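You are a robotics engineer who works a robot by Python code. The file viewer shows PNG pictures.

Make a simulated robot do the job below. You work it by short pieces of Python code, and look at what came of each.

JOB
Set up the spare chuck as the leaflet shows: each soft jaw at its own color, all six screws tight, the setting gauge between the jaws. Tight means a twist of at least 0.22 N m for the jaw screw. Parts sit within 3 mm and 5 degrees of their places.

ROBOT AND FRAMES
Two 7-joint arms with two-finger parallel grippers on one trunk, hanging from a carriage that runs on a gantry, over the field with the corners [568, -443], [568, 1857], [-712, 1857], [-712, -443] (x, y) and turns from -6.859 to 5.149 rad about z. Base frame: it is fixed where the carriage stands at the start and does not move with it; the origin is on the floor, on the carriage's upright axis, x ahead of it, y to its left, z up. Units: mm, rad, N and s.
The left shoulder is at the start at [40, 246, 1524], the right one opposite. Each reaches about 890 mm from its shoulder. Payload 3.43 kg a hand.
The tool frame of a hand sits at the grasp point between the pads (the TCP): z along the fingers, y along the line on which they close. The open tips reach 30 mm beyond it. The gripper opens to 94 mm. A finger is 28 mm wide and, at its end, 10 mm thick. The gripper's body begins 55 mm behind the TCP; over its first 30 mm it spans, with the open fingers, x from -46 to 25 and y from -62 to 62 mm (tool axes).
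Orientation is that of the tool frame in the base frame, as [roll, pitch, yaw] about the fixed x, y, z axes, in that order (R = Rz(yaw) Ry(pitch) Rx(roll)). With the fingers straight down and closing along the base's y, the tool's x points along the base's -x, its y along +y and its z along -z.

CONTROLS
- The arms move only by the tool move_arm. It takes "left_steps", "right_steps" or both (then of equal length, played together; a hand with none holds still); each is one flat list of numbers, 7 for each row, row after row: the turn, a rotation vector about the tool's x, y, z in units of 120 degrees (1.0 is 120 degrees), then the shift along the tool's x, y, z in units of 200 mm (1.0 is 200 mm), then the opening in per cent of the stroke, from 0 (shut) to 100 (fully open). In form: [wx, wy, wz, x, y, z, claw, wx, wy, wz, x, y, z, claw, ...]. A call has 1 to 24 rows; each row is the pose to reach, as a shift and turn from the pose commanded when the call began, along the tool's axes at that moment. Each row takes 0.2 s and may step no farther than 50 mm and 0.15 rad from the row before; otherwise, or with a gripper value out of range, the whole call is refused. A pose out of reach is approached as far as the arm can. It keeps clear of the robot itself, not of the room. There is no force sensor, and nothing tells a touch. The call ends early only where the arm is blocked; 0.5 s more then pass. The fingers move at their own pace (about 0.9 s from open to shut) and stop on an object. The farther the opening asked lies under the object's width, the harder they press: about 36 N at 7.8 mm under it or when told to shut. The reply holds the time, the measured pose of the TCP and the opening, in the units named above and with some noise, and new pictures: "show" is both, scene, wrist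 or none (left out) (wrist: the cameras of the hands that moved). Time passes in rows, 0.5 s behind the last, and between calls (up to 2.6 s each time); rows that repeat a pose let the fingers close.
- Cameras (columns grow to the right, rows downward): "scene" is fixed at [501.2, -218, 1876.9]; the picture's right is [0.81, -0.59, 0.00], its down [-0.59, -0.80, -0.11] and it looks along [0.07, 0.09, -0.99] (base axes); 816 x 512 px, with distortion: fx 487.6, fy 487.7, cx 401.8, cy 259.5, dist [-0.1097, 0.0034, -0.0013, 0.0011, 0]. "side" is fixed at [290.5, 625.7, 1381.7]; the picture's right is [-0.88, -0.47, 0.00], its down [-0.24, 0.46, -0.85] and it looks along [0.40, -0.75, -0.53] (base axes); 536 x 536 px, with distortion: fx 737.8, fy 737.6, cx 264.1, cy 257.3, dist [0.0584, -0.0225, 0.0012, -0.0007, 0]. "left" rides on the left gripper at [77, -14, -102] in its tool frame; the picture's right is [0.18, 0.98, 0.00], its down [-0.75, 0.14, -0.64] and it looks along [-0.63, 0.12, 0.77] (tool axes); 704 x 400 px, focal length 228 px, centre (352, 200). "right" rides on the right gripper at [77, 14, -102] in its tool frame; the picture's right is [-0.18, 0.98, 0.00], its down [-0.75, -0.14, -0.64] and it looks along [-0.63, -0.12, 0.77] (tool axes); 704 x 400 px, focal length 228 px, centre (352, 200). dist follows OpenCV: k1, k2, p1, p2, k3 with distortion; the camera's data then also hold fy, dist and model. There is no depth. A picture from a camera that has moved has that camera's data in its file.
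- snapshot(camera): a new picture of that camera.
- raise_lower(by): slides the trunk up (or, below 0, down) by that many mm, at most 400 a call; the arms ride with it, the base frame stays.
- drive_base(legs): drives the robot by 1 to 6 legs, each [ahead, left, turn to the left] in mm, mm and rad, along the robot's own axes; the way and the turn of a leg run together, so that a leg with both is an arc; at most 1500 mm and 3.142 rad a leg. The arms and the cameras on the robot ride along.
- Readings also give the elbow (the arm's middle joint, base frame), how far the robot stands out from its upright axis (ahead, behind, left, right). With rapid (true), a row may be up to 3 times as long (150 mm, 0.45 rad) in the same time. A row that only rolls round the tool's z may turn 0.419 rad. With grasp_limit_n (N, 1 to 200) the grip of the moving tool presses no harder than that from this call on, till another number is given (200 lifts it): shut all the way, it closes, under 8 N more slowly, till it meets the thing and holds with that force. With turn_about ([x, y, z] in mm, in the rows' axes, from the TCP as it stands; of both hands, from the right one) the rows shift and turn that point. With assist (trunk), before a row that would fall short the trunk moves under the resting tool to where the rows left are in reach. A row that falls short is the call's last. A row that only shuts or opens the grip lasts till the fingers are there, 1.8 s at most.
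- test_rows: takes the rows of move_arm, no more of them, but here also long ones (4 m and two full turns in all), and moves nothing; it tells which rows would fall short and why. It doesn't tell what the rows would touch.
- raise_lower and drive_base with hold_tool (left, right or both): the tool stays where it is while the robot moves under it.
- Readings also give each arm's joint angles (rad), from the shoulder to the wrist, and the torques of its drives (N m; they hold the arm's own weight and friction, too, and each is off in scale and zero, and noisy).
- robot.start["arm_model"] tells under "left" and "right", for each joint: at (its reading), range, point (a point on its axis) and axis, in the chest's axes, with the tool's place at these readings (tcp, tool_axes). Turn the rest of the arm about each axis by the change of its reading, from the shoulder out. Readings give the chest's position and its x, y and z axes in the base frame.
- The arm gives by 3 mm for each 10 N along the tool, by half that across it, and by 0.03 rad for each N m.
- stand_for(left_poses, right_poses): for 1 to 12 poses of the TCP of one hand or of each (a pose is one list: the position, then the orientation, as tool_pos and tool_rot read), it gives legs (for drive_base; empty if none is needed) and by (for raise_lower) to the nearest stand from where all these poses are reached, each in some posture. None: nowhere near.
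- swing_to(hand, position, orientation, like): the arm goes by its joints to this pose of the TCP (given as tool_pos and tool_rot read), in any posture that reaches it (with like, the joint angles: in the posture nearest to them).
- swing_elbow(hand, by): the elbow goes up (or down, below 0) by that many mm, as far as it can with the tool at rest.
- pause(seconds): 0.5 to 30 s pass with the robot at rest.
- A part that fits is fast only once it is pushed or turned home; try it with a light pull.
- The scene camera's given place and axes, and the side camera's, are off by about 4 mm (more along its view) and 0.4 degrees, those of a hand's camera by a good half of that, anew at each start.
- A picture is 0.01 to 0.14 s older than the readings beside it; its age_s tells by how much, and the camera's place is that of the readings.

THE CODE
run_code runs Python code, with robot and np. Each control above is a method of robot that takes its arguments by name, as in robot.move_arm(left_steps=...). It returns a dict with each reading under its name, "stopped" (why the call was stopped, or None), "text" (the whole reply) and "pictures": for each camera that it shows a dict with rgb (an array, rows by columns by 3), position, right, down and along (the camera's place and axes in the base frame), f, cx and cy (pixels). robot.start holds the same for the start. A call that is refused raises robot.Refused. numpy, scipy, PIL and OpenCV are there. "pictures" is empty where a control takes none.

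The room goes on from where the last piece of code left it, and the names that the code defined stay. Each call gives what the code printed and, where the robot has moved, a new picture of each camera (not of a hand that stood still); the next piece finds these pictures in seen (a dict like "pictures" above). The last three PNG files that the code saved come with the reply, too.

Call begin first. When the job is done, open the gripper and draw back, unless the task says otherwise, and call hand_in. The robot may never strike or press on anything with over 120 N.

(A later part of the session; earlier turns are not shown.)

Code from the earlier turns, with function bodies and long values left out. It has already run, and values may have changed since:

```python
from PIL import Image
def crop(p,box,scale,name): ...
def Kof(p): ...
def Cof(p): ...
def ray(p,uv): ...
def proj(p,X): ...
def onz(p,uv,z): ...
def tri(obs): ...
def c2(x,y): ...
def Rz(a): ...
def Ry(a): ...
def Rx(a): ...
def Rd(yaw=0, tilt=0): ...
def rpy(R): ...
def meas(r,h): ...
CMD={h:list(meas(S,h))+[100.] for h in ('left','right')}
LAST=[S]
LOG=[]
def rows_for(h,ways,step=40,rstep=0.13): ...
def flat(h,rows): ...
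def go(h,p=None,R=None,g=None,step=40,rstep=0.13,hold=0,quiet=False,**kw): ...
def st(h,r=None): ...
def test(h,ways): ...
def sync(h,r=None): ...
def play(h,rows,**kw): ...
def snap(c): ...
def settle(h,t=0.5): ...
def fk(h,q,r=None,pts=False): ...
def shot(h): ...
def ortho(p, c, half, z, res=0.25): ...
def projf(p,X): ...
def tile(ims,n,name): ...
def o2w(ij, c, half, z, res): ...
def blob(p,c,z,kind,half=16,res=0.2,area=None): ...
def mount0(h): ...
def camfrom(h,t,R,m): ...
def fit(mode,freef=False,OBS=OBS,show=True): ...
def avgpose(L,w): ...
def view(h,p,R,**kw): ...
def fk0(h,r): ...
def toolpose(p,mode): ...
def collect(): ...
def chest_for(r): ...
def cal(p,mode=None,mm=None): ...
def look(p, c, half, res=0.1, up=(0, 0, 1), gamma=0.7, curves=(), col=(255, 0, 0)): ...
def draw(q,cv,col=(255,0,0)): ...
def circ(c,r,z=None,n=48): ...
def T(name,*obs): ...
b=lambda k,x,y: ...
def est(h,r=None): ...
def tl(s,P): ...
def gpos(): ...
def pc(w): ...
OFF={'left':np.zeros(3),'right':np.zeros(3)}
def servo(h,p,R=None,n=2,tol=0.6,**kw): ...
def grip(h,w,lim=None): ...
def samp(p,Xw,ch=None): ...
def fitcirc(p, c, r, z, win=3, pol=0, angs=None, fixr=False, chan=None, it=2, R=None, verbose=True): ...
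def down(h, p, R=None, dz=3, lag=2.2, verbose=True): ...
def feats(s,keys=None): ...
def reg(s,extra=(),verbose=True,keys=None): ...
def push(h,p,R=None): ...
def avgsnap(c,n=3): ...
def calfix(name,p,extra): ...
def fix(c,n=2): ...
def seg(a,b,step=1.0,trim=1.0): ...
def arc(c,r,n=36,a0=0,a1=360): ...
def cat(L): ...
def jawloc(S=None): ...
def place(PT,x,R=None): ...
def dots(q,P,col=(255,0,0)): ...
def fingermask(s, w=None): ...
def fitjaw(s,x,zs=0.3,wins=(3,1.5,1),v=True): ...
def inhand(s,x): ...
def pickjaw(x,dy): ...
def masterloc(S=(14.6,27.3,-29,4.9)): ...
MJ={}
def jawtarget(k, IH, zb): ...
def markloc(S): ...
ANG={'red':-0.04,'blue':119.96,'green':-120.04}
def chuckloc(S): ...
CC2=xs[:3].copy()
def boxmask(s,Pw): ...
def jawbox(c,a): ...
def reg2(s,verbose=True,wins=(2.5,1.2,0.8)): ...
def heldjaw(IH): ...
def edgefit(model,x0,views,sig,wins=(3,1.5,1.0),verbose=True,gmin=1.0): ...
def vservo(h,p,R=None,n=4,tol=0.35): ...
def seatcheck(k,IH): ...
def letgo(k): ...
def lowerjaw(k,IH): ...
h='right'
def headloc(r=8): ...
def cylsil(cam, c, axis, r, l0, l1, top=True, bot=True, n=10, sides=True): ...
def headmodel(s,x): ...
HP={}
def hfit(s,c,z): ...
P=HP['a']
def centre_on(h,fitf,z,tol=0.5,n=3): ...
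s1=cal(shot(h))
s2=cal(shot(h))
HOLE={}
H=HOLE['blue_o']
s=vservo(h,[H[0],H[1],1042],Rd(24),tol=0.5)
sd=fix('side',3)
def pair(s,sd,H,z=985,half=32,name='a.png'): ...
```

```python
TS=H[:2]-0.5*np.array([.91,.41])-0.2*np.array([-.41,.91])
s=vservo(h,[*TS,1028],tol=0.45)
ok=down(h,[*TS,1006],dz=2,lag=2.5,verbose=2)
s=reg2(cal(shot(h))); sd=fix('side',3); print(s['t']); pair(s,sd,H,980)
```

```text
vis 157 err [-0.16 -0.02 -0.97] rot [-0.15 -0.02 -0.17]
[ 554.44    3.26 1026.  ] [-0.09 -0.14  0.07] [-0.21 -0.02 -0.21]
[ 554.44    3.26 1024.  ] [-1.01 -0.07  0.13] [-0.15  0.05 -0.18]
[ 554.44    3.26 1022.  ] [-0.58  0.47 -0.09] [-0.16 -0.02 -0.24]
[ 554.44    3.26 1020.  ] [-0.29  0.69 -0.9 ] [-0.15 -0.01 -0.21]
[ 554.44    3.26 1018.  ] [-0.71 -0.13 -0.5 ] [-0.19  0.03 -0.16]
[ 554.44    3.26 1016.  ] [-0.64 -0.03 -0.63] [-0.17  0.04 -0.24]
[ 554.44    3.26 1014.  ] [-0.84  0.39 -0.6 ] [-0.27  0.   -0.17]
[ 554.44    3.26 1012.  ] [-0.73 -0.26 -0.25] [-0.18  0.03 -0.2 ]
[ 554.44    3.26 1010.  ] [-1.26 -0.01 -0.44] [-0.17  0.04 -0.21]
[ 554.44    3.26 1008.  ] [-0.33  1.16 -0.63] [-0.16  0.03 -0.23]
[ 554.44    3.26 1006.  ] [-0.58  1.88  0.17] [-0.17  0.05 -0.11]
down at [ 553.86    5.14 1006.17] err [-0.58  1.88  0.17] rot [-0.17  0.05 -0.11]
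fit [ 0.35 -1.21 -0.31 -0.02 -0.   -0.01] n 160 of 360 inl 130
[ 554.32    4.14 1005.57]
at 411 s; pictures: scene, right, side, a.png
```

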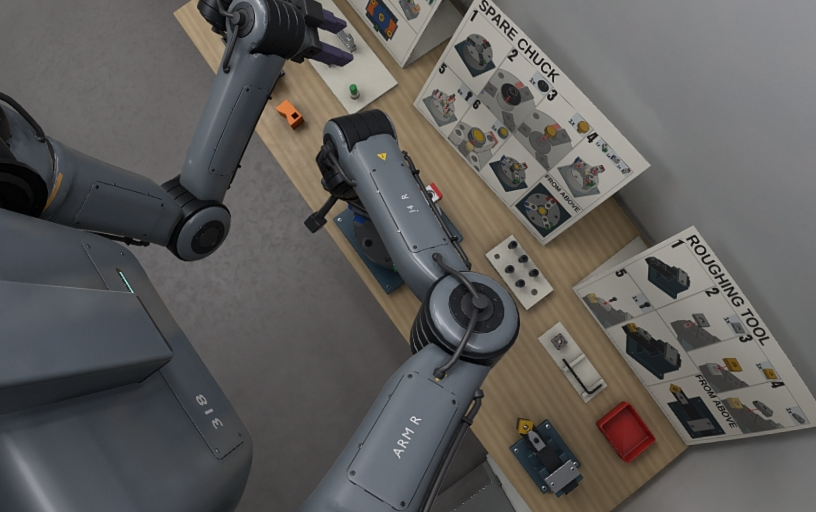

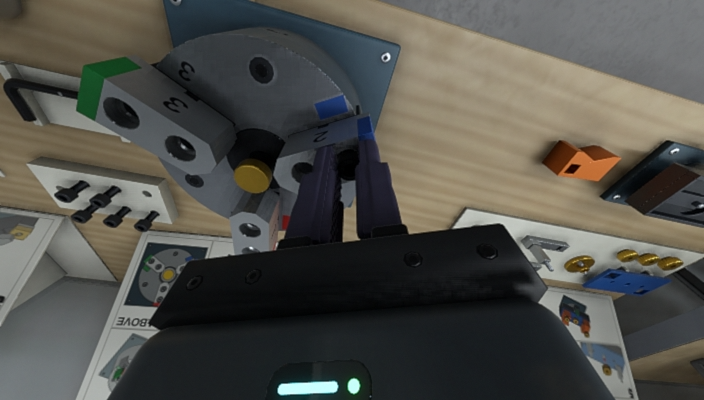

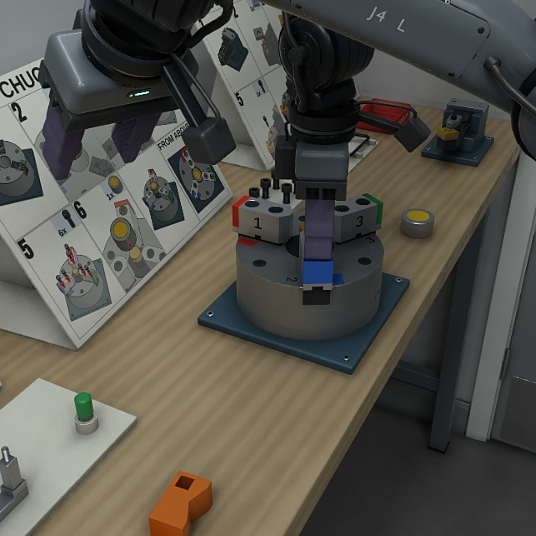

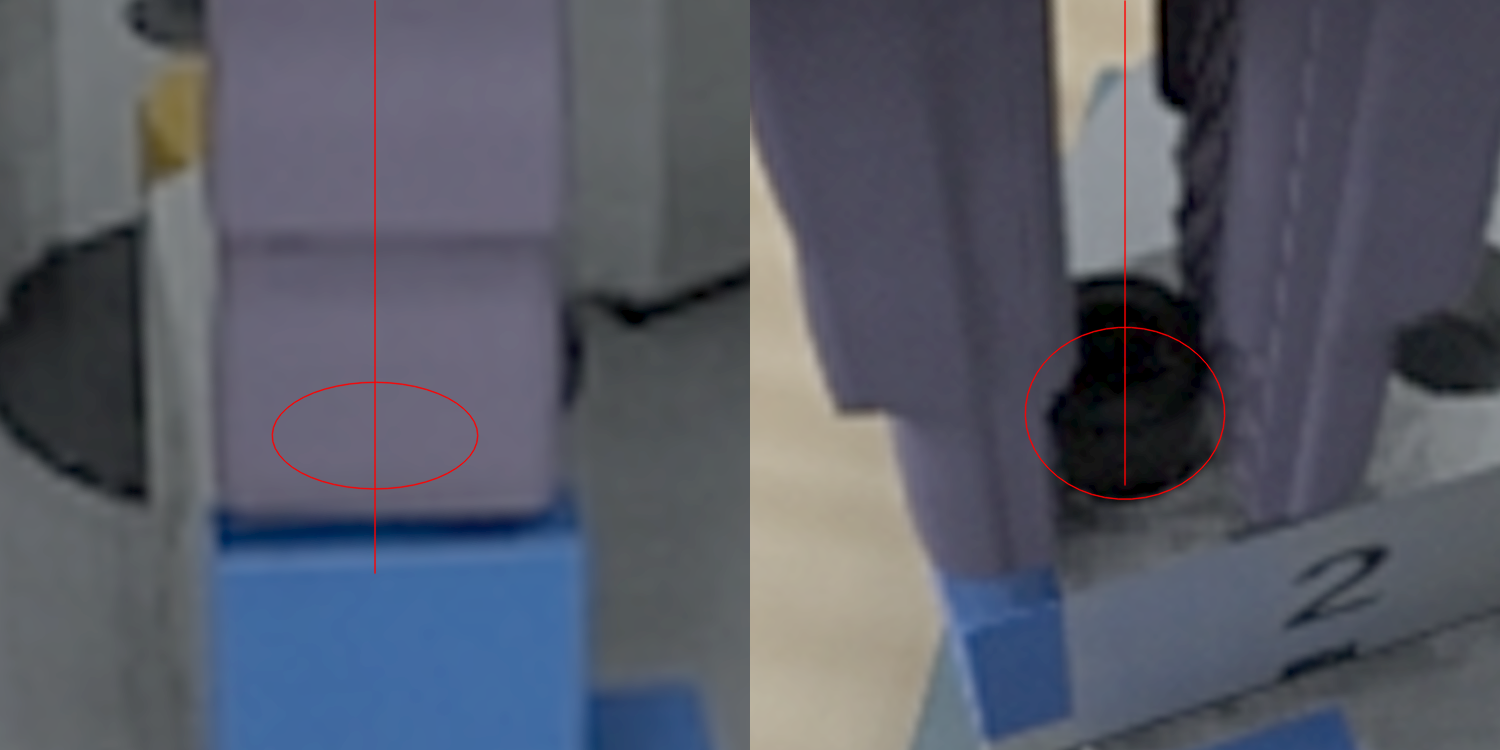

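```python
grip(h,24)
go(h,CMD[h][0]+[0,0,30],step=15,quiet=True,g=pc(24))
go(h,g=pc(60),hold=2,quiet=True)
s=reg2(cal(shot(h))); sd=fix('side',3); 
tile([look(v,H,22,0.06,gamma=0.6)['rgb'] for v in (sd,s)],2,'a.png')
```

```text
width 23.6
fit [ 0.5   0.41 -0.44  0.02 -0.02  0.03] n 245 of 360 inl 214
at 415 s; pictures: scene, right, side, a.png
```

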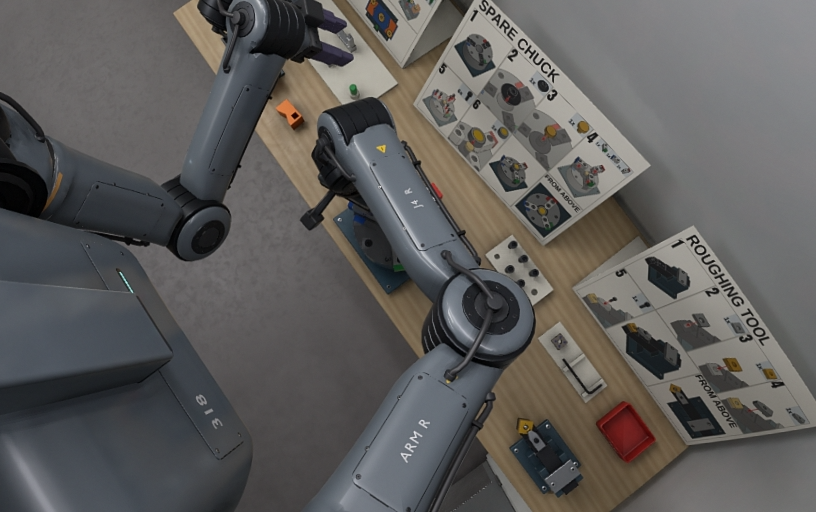

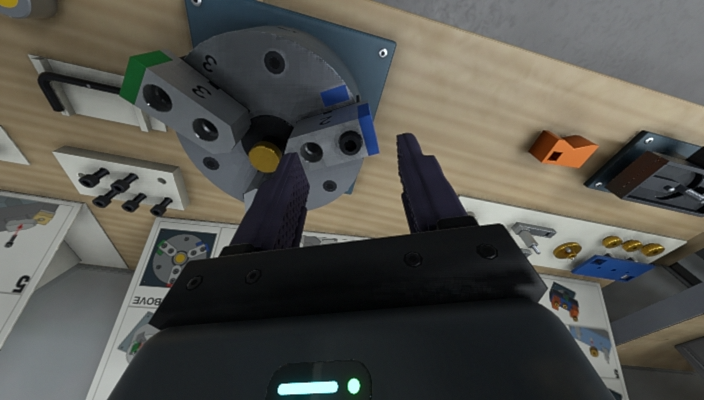

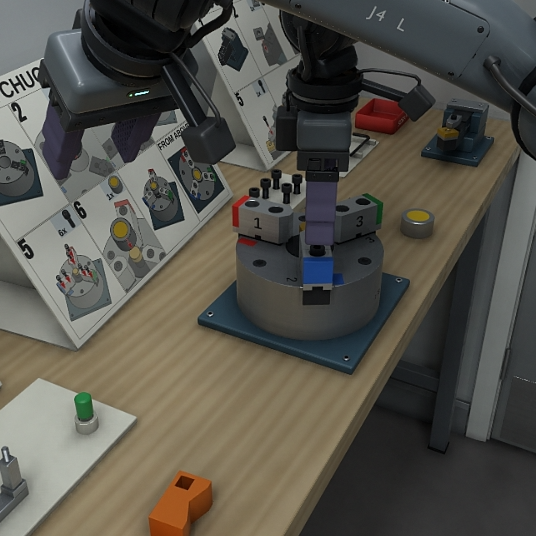

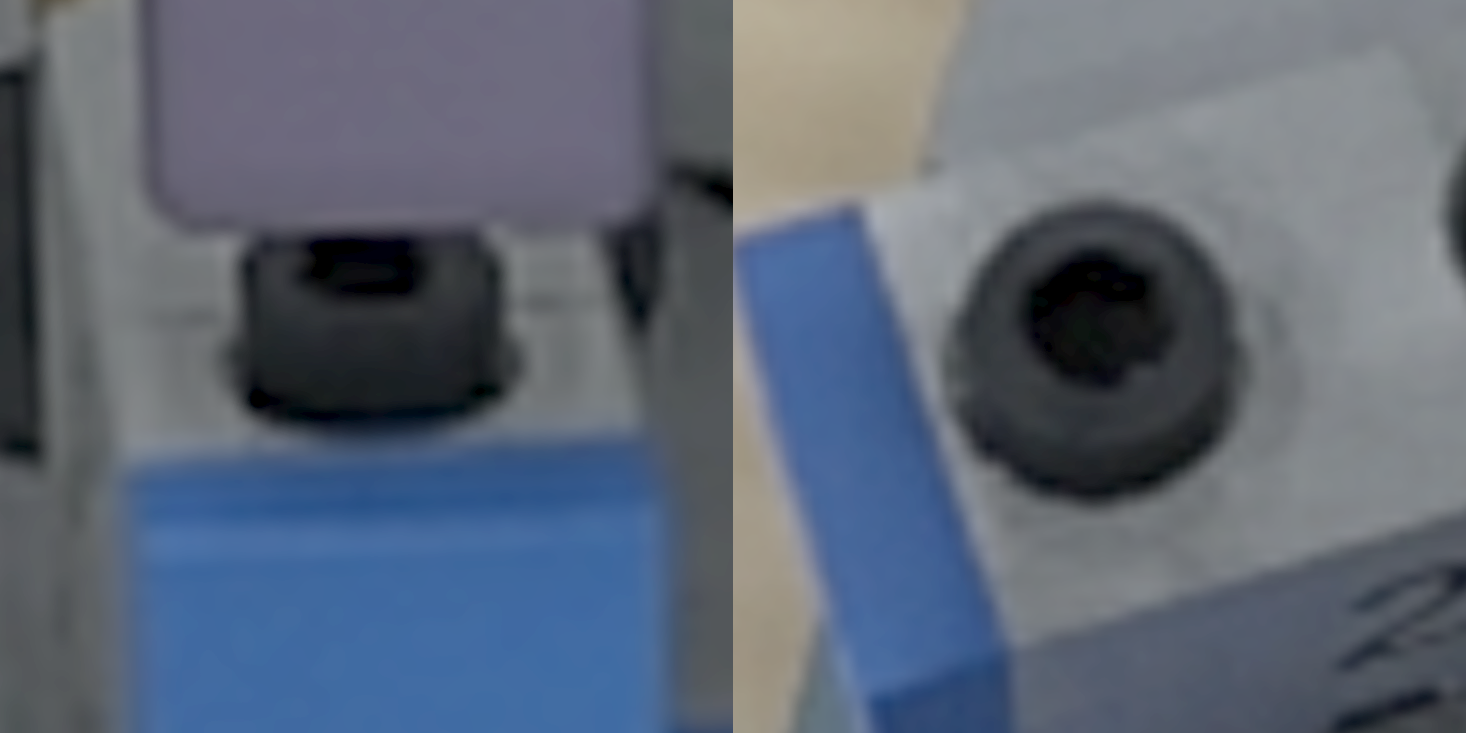

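```python
def pickscrew(k):
    P=HP[k]
    go(h,[CMD[h][0][0],CMD[h][0][1],1045],quiet=True,g=pc(26))
    go(h,[P[0]-10,P[1],1030],Rd(0),quiet=True)
    go(h,[*P,960],quiet=True)
    servo(h,[*P,938])
    s=cal(shot(h)); c=hfit(s,P,898.4); print(c,edgefit.inl)
    assert np.linalg.norm(c[:2]-P)<1.8 and edgefit.inl>14
    assert down(h,[*P,919.5],dz=4,lag=2.6)
    s,c=centre_on(h,lambda s:hfit(s,P,898.4),919)
    w=grip(h,0,lim=25)[h+'_gripper_width']; assert 14<w<16.5
    for i in range(3):
        go(h,CMD[h][0]+[0,0,7],quiet=True); e=est(h)[0]-CMD[h][0]+OFF[h]; assert e[2]>-3
    go(h,CMD[h][0]+[0,0,25],quiet=True)
    go(h,[P[0]-5,P[1],1055],quiet=True); assert 14<LAST[0][h+'_gripper_width']<16.5
def hover(k,yaw):
    H=HOLE[k]
    go(h,[H[0],H[1],1055],Rd(yaw),quiet=True)
    s=vservo(h,[H[0],H[1],1042],Rd(yaw),tol=0.5,n=2)
    sd=fix('side',2); pair(s,sd,H,995)
def dropscrew(k,d=(0,0)):
    H=HOLE[k]; TS=H[:2]+d
    s=vservo(h,[*TS,1028],tol=0.5,n=3)
    ok=down(h,[*TS,1006.5],dz=2.2,lag=2.5); assert ok
    grip(h,24)
    go(h,CMD[h][0]+[0,0,35],step=15,quiet=True,g=pc(24))
    s=reg2(cal(shot(h)),verbose=False); sd=fix('side',2)
    tile([look(v,H,25,0.08,gamma=0.6)['rgb'] for v in (sd,s)],2,'b.png')
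pickscrew('b'); hover('blue_i',100)
```

```text
right at [ 724.94 -269.28  938.37] err [0.41 0.2  0.37] rot [-0.09  0.1   0.  ] w 26.3
[ 723.9  -269.64  898.4 ] 28
down at [ 725.4  -269.13  920.76] err [0.86 0.34 1.26] rot [-0.02  0.12 -0.04]
 off [-0.77 -0.76 -1.72]
 off [-0.23  0.04 -0.61]
width 15.0
 vis 164 err [ 1.32  0.43 -1.28] rot [-0.15  0.14  0.04]
 vis 161 err [-0.17  0.18 -0.28] rot [-0.13  0.16  0.02]
at 436 s; pictures: scene, right, side, a.png
```

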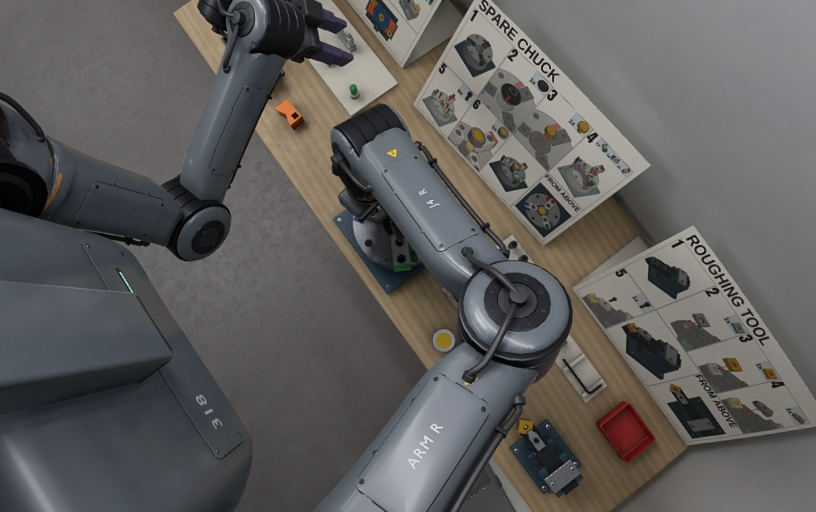

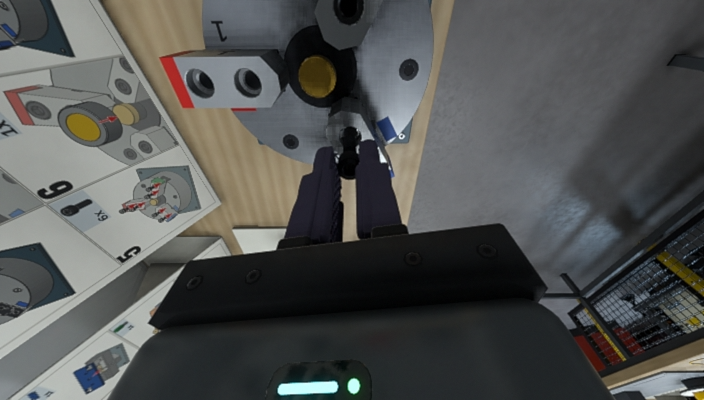

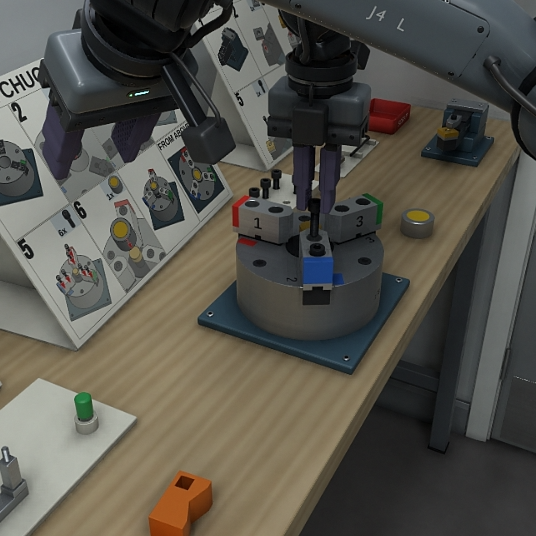

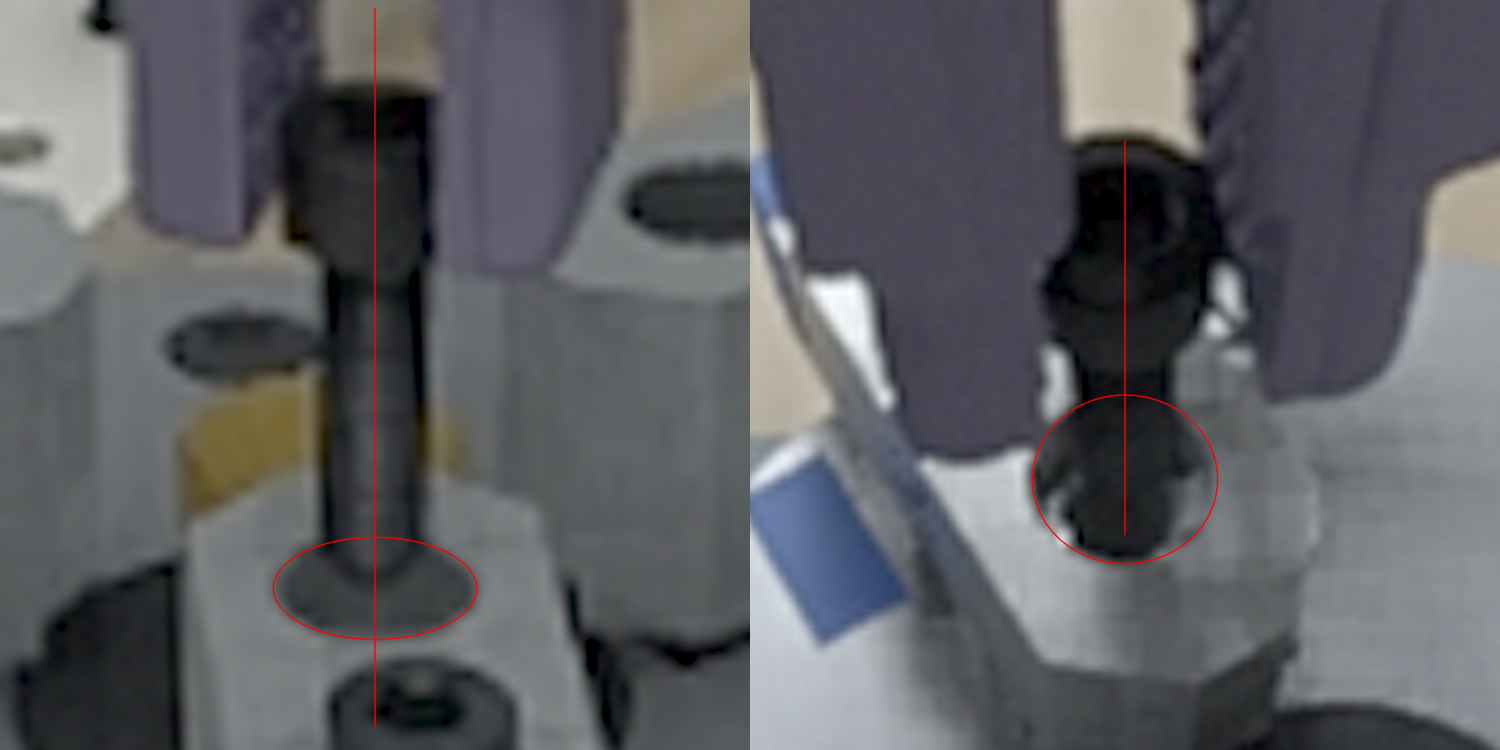

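```python
dropscrew('blue_i')
pickscrew('c'); hover('green_i',45)
```

```text
vis 148 err [ 0.1   0.42 -0.4 ] rot [-0.17  0.22 -0.  ]
down at [ 569.26  -23.27 1008.21] err [-1.53  0.8   1.71] rot [-0.17  0.21  0.04]
width 23.9
right at [ 725.13 -304.46  938.39] err [0.61 0.65 0.39] rot [-0.02 -0.15  0.02] w 26.0
[ 723.52 -304.97  898.4 ] 28
contact at [ 725.34 -305.33  922.75] err [ 0.82 -0.22  3.25] rot [-0.08 -0.17  0.06]
Traceback (most recent call last):
  File "code65", line 3, in <module>
    pickscrew('c'); hover('green_i',45)
    ~~~~~~~~~^^^^^
  File "code64", line 10, in pickscrew
    assert down(h,[*P,919.5],dz=4,lag=2.6)
           ~~~~^^^^^^^^^^^^^^^^^^^^^^^^^^^
AssertionError
at 455 s; pictures: scene, right, side, b.png
```

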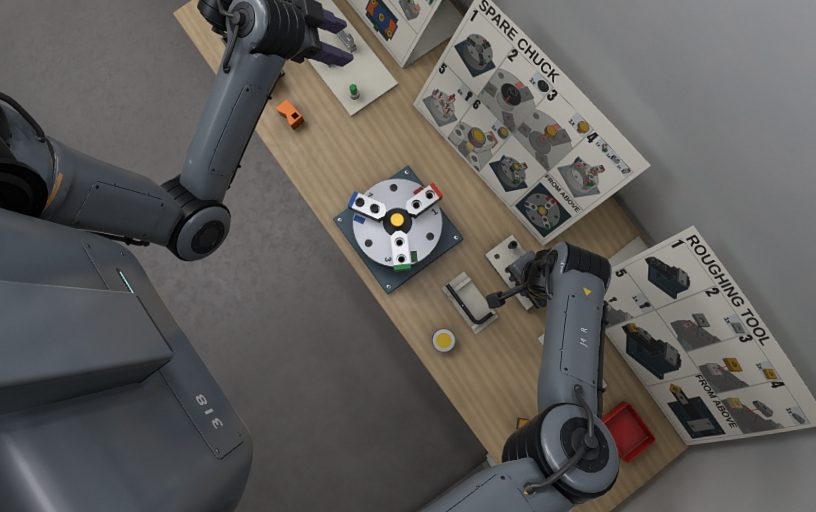

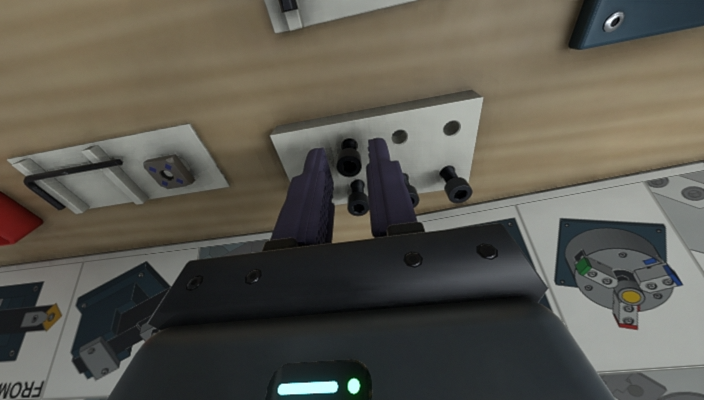

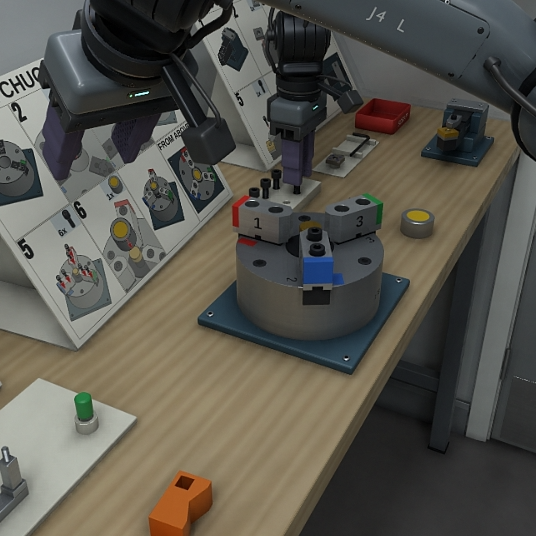

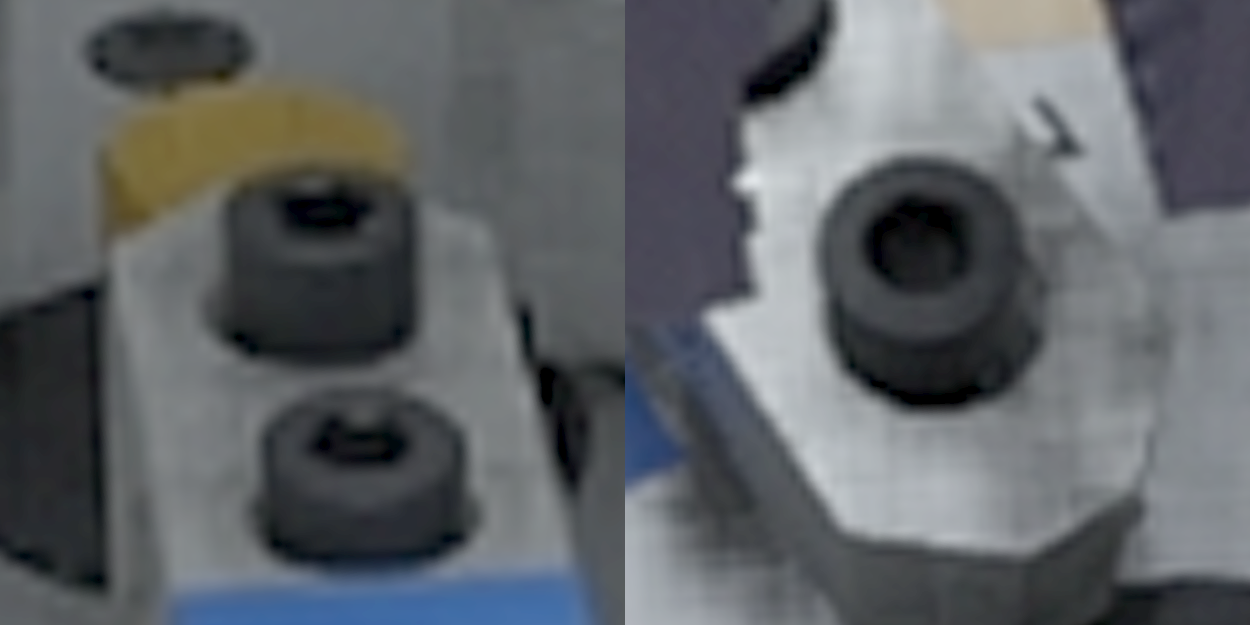

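```python
for l in LOG[-8:]:
    r=l[3]; print(r['t'],l[1]-OFF[h],meas(r,h)[0],fk0(h,r)[0],np.array(r['right_joint torques']),r['trunk travel left (down, up)'],r['chest position'])
print(OFF)
s=cal(shot(h)); c=hfit(s,HP['c'],898.4); print(s['t'],c)
Image.fromarray(dots(look(s,c+[0,0,-10],40,0.1),headmodel(s,np.r_[c,7.9])[0])['rgb']).save('a.png')
```

```text
450.9 [ 723.45 -304.16  937.07] [ 723.8 -304.6  938.8] [ 724.06 -304.12  936.48] [23.81  0.93  6.64  2.9  -0.22  0.21 -0.02] [-693.0, 88.0] [219.8, -111.6, 1541.2]
451.1 [ 723.9  -304.8   937.54] [ 723.4 -304.2  938.8] [ 723.97 -305.07  936.52] [24.02  1.2   6.74  2.84 -0.25  0.22 -0.03] [-693.0, 88.0] [219.7, -111.5, 1541.2]
451.5 [ 724.52 -305.11  938.  ] [ 725.  -304.6  939.2] [ 725.21 -304.37  937.85] [23.8   0.82  6.72  2.24 -0.36  0.4  -0.08] [-693.0, 88.0] [219.7, -111.6, 1541.2]
452.5 [ 724.52 -305.11  934.3 ] [ 724.8 -305.6  936.7] [ 725.35 -304.99  934.64] [23.67  0.71  6.52  2.68 -0.15  0.25 -0.05] [-693.0, 88.0] [219.6, -111.5, 1541.2]
453.2 [ 724.52 -305.11  930.6 ] [ 725.1 -306.2  931.9] [ 725.58 -306.03  930.87] [23.24  0.38  6.46  2.26 -0.15  0.39 -0.09] [-693.0, 88.0] [219.8, -111.6, 1541.2]
453.7 [ 724.52 -305.11  926.9 ] [ 723.8 -306.   928.7] [ 724.91 -305.63  927.53] [23.92  1.1   6.37  2.63 -0.16  0.18 -0.01] [-693.0, 88.0] [219.6, -111.5, 1541.2]
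454.1 [ 724.52 -305.11  923.2 ] [ 724.4 -304.9  926. ] [ 724.72 -305.85  923.94] [23.62  0.68  6.28  2.61 -0.14  0.33 -0.07] [-693.0, 88.0] [219.7, -111.5, 1541.2]
454.8 [ 724.52 -305.11  919.5 ] [ 725.3 -305.3  922.8] [ 725.36 -305.36  922.72] [23.77  0.96  6.49  2.2  -0.34  0.2  -0.03] [-693.0, 88.0] [219.0, -110.2, 1539.7]
{'left': array([-1.44, -0.02,  1.16]), 'right': array([ 0.71, -0.8 ,  1.66])}
[ 724.79 -305.16  922.29] [ 724.08 -305.04  898.4 ]
at 455 s; pictures: scene, side, a.png
```

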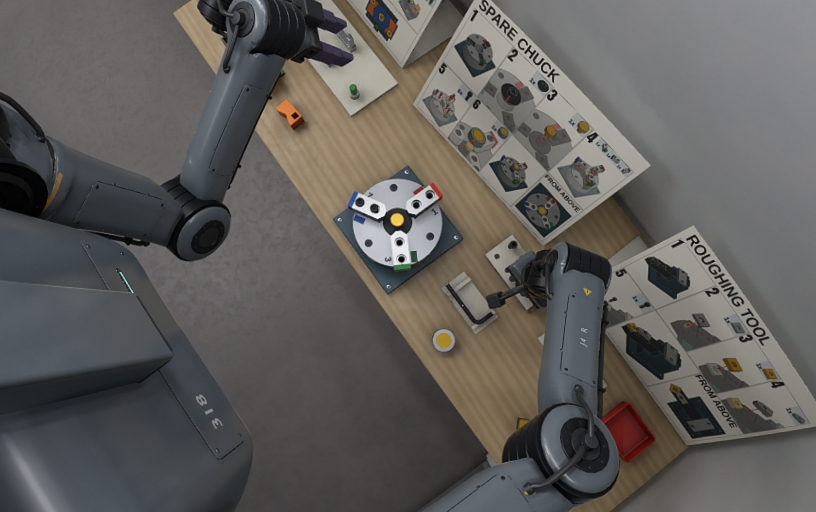

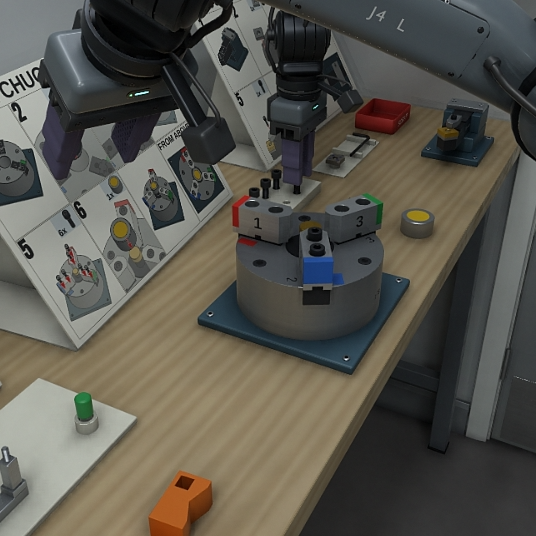

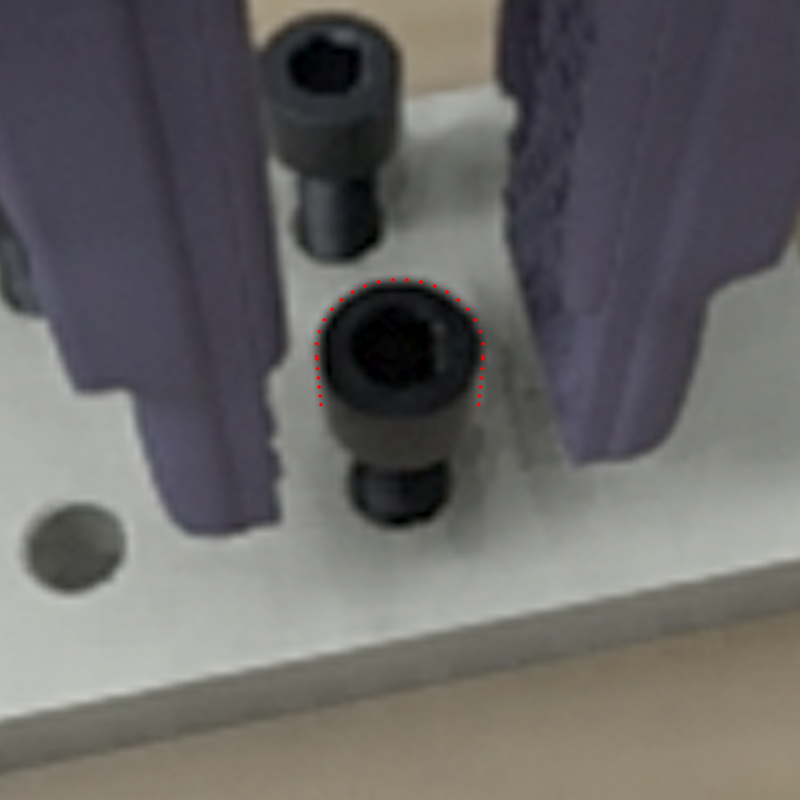

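```python
def wrench(h,r,r0):
    # external force on the TCP and twist about the tool axis from the change of drive torques
    t,R,P,A=fk(h,r[h+'_joint angles'],chest_for(r),pts=True)
    J=np.array([np.r_[np.cross(a,(t-p)/1000),a] for p,a in zip(P,A)])
    d=np.array(r[h+'_joint torques'])-np.array(r0[h+'_joint torques'])
    w=1/np.array([.5,.5,.3,.35,.12,.1,.04])
    M=np.vstack([J*w[:,None],np.diag([1/8,1/8,1/30,1/.4,1/.4,1/.5])])
    return -np.linalg.lstsq(M,np.r_[d*w,np.zeros(6)],rcond=None)[0]
for l0,l1 in ((163,166.5),):
    L=[l for l in LOG if 165<l[3]['t']<178]
    for l in L: print(l[3]['t'],(est('right',l[3])[0]-l[1])[2].round(1),wrench('right',l[3],L[0][3]))
def down(h,p,R=None,dz=3,lag=4.5,fmax=6,verbose=True):
    p=np.array(p,float); R=CMD[h][1] if R is None else R; r0=LAST[0]
    a=CMD[h][0]-OFF[h]; n=max(1,int(np.ceil(np.linalg.norm(p-a)/dz)))
    for i in range(1,n+1):
        w=a+(p-a)*i/n; r=go(h,w+OFF[h],R,quiet=True); t,Rm=est(h); e=t-w; F=wrench(h,r,r0)
        if verbose>1: print(w,e,'F',F)
        if e[2]>lag or (F[2]>fmax and e[2]>0.5):
            print('contact at',t,'err',e,'F',F); return False
    if verbose: print('down at',t,'err',e,'F',F[:3])
    return True
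def gripscrew(k):
    P=HP[k]
    s,c=centre_on(h,lambda s:hfit(s,P,898.4),919)
    w=grip(h,0,lim=25)[h+'_gripper_width']; assert 14<w<16.5
    for i in range(3):
        go(h,CMD[h][0]+[0,0,7],quiet=True); e=est(h)[0]-CMD[h][0]+OFF[h]; assert e[2]>-3.5
    go(h,CMD[h][0]+[0,0,25],quiet=True)
    go(h,[P[0]-5,P[1],1055],quiet=True); assert 14<LAST[0][h+'_gripper_width']<16.5
def pickscrew(k):
    P=HP[k]
    go(h,[CMD[h][0][0],CMD[h][0][1],1045],quiet=True,g=pc(26))
    go(h,[P[0]-10,P[1],1030],Rd(0),quiet=True)
    go(h,[*P,960],quiet=True)
    servo(h,[*P,938])
    s=cal(shot(h)); c=hfit(s,P,898.4); print(c,edgefit.inl)
    assert np.linalg.norm(c[:2]-P)<1.8 and edgefit.inl>14
    assert down(h,[*P,919.5],dz=4)
    gripscrew(k)
def dropscrew(k,d=(0,0)):
    H=HOLE[k]; TS=H[:2]+d
    s=vservo(h,[*TS,1028],tol=0.5,n=3)
    ok=down(h,[*TS,1008],dz=2.2); assert ok
    s=vservo(h,[*TS,1005.3],tol=0.4,n=3)
    grip(h,24)
    go(h,CMD[h][0]+[0,0,35],step=15,quiet=True,g=pc(24))
    s=reg2(cal(shot(h)),verbose=False); sd=fix('side',2)
    tile([look(v,H,25,0.08,gamma=0.6)['rgb'] for v in (sd,s)],2,'b.png')
gripscrew('c'); hover('green_i',45)
```

```text
166.0 0.5 [-0. -0. -0. -0. -0. -0.]
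166.5 0.9 [ 0.11 -0.25 -0.21  0.11  0.    0.05]
166.9 0.4 [ 0.56 -0.05 -1.04  0.02  0.27  0.05]
167.5 0.5 [ 0.58 -0.16 -0.91  0.09  0.17  0.06]
168.0 1.3 [ 0.4  -0.07  0.21  0.15 -0.06  0.03]
168.5 1.1 [2.96 0.11 3.14 0.26 0.17 0.11]
169.0 2.5 [3.1  0.72 3.88 0.19 0.08 0.08]
170.1 0.8 [ 2.56  2.1  -0.13 -0.02 -0.08  0.  ]
170.5 1.3 [ 3.64  2.79 -0.6   0.07  0.14  0.04]
171.1 1.7 [ 3.14  1.99  0.79  0.26 -0.11  0.01]
172.0 0.1 [ 2.06  1.14 -0.31 -0.11  0.26  0.09]
172.6 1.5 [1.54 1.27 2.72 0.07 0.14 0.06]
172.9 3.0 [-0.26 -0.84  8.43  0.4  -0.04 -0.02]
173.3 4.5 [-1.57 -2.41 14.11  0.46 -0.03 -0.01]
174.3 6.4 [-3.47 -4.18 22.01  0.42 -0.11 -0.01]
174.7 2.5 [ 2.19  0.28  5.21 -0.01  0.16  0.06]
175.3 0.1 [ 5.63  3.13 -5.62  0.03  0.29  0.09]
175.7 -1.6 [ 6.11  3.86 -8.51 -0.06  0.28  0.11]
176.0 -2.8 [  6.58   4.52 -11.42  -0.05   0.22   0.11]
176.4 0.1 [ 4.24  1.29 -1.75  0.3   0.16  0.05]
176.9 5.4 [-1.84 -3.17 16.67  0.46 -0.02 -0.01]
177.3 0.7 [ 4.89  2.09 -2.46  0.03  0.24  0.06]
 off [-0.63  0.06 -3.28]
 off [ 0.93  0.26 -0.19]
 off [-0.32 -0.01  0.14]
width 15.0
 vis 190 err [ 1.31  0.56 -1.42] rot [ 0.06 -0.16  0.01]
 vis 199 err [-0.1   0.38 -0.46] rot [ 0.02 -0.17  0.02]
at 467 s; pictures: scene, right, side, a.png
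```

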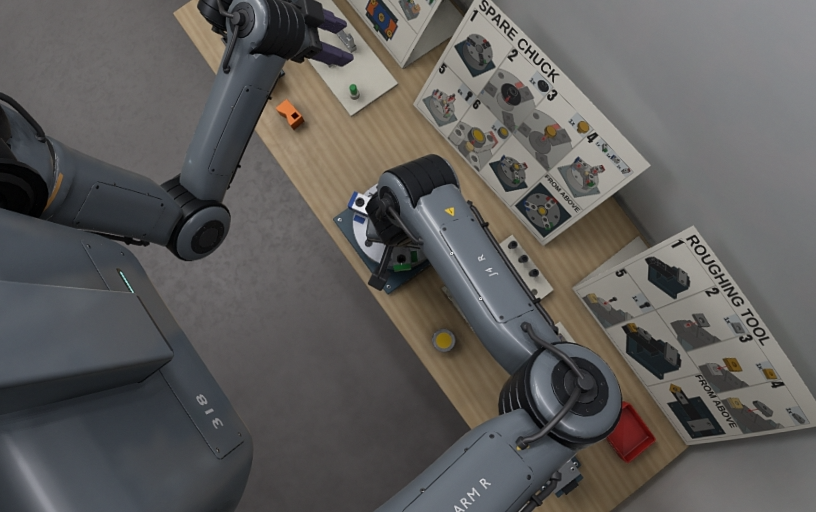

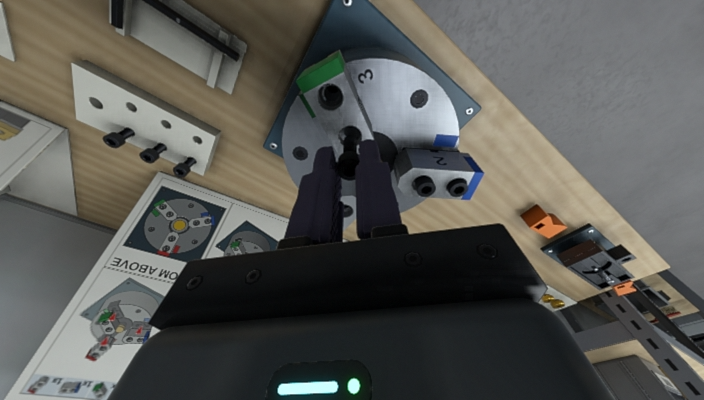

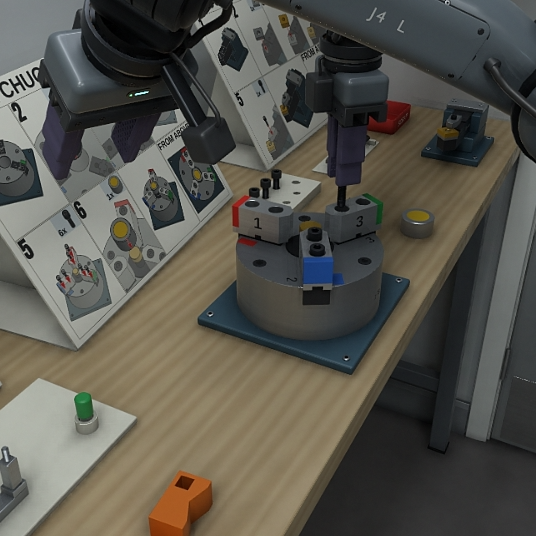

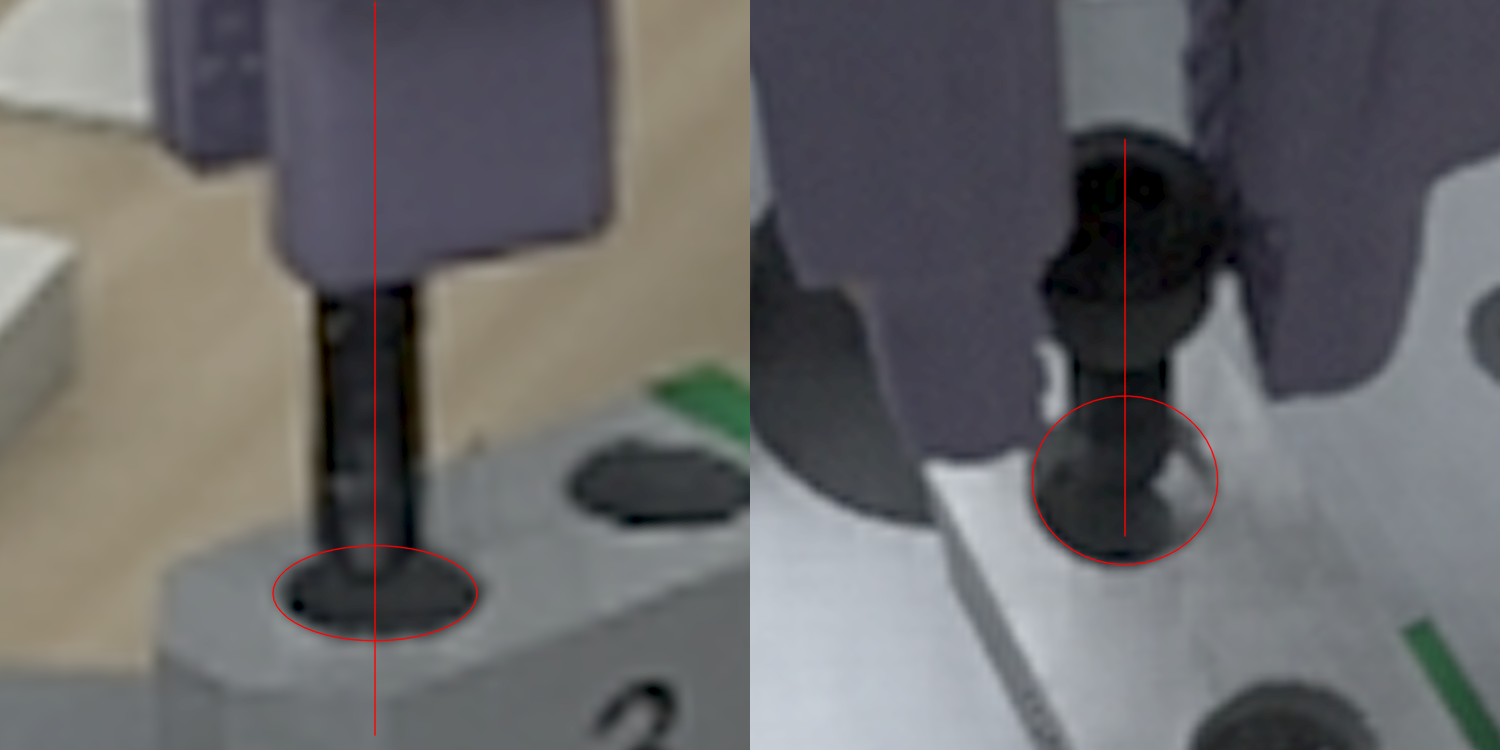

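```python
dropscrew('green_i',(-0.55,-0.3))
pickscrew('f'); hover('green_o',50)
```

```text
vis 189 err [-0.1  -0.04 -0.18] rot [-0.   -0.2  -0.01]
down at [ 569.37 -103.17 1007.5 ] err [-0.82 -0.85 -0.5 ] F [ 0.48 -0.75  1.29]
 vis 160 err [-0.26 -0.34  0.09] rot [ 0.04 -0.18 -0.04]
width 23.9
right at [ 759.82 -305.46  937.5 ] err [-0.25 -0.23 -0.5 ] rot [-0.23 -0.06 -0.16] w 25.8
[ 760.35 -305.36  898.4 ] 28
down at [ 760.24 -305.88  920.12] err [ 0.17 -0.65  0.62] F [-0.63 -0.02  2.29]
 off [ 0.04  0.69 -0.89]
 off [0.81 0.08 0.09]
 off [-0.6  -0.89  0.6 ]
 off [ 0.45 -0.2  -0.99]
width 15.2
 vis 140 err [ 0.5  -0.28 -0.66] rot [-0.07  0.04 -0.16]
at 497 s; pictures: scene, right, side, b.png, a.png
```

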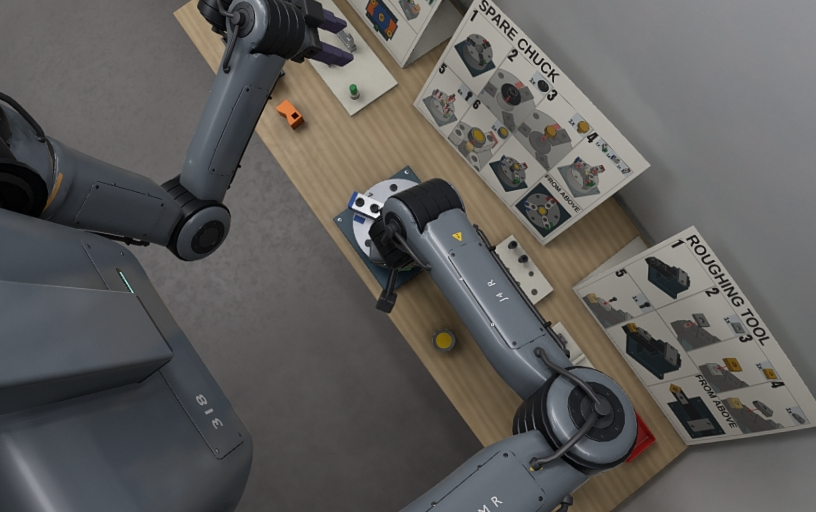

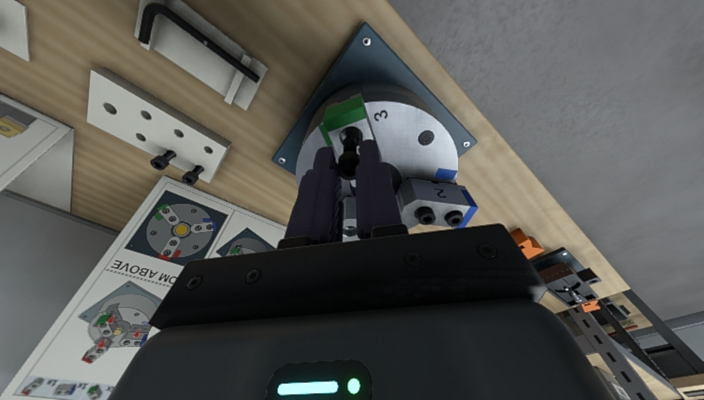

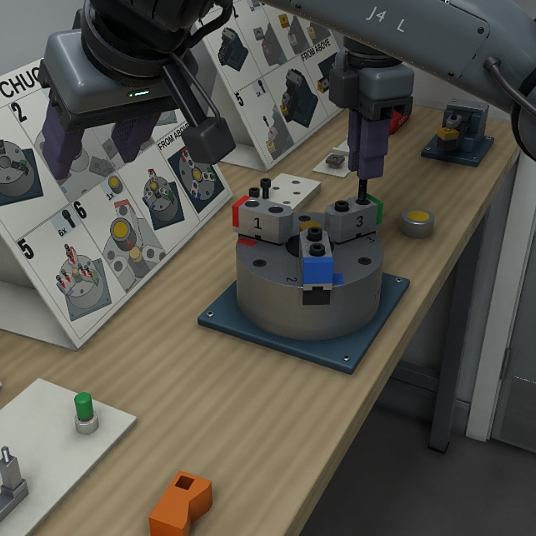

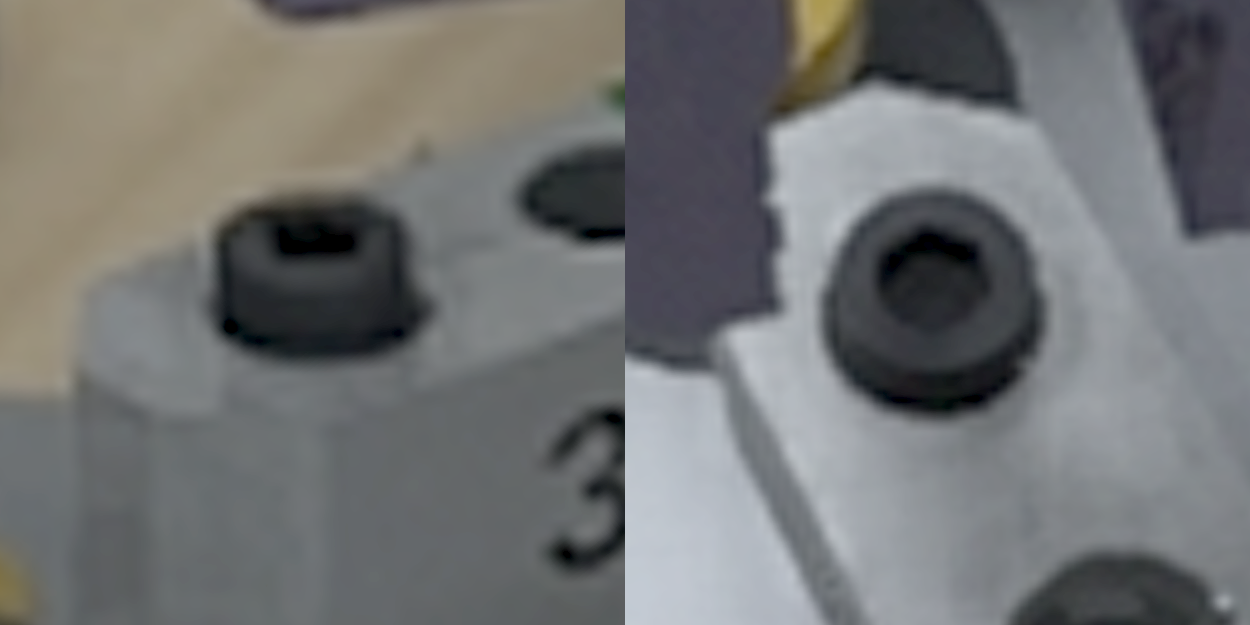

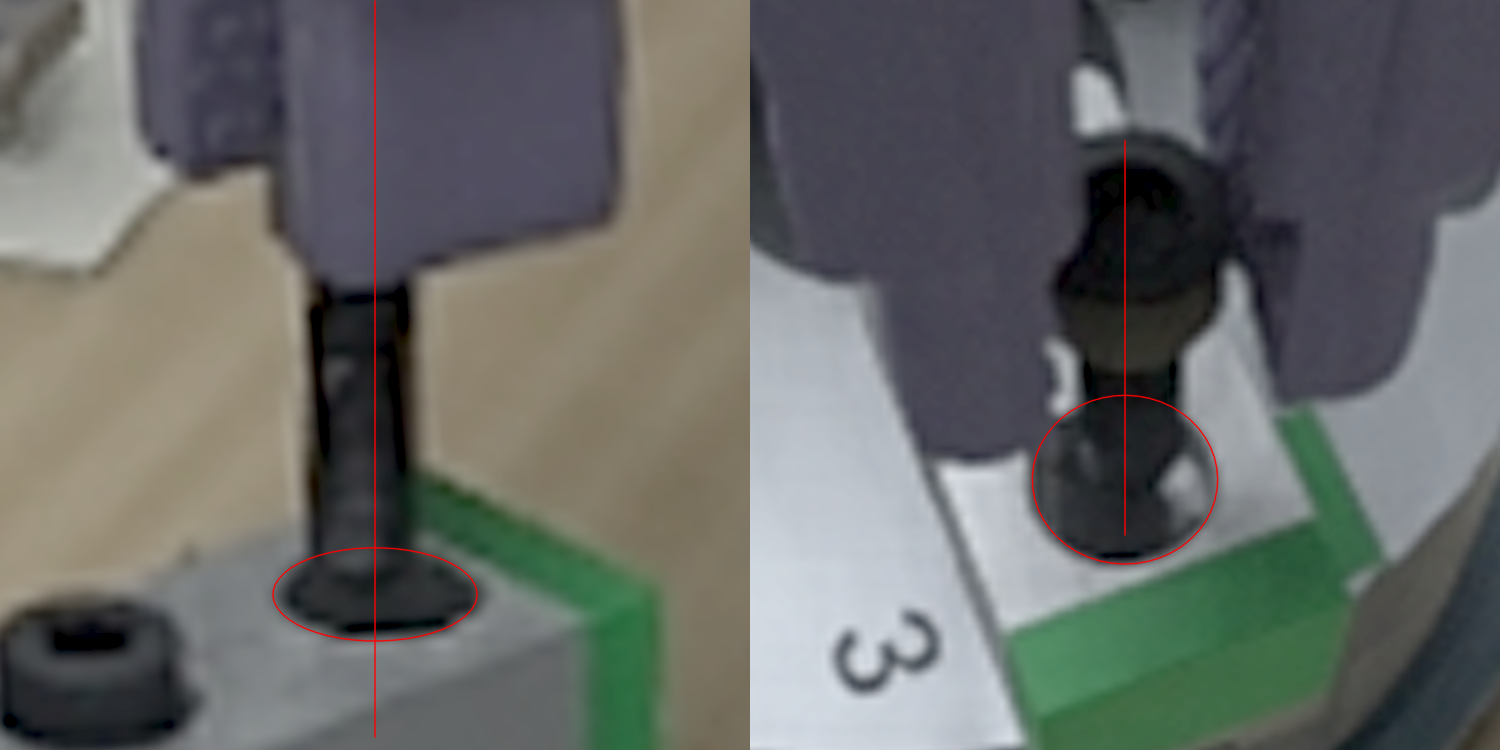

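```python
dropscrew('green_o',(-0.6,-0.4))
pickscrew('e'); hover('red_i',15)
```

```text
vis 132 err [ 0.35 -0.47 -0.54] rot [-0.05  0.04 -0.18]
down at [ 553.1  -130.82 1007.32] err [-1.02 -0.7  -0.68] F [ 0.75 -0.36  1.09]
 vis 127 err [-0.03 -0.3  -0.55] rot [-0.09  0.05 -0.21]
width 23.9
right at [ 759.88 -269.07  938.47] err [-0.2   0.58  0.47] rot [ 0.15 -0.14  0.03] w 26.1
[ 760.47 -269.18  898.4 ] 28
down at [ 760.23 -270.94  919.82] err [ 0.15 -1.29  0.32] F [-0.7   0.45  1.68]
 off [-0.19  0.82 -0.87]
 off [ 0.86  0.23 -0.36]
 off [ 0.32 -0.56 -0.37]
 off [-0.38  0.02 -0.25]
width 14.9
 vis 159 err [ 1.01 -0.06 -1.42] rot [ 0.05  0.12 -0.06]
 vis 158 err [ 0.79 -0.14  0.12] rot [ 0.04  0.09 -0.11]
 vis 160 err [-0.11  0.58 -0.03] rot [ 0.02  0.1  -0.09]
at 530 s; pictures: scene, right, side, b.png, a.png
```

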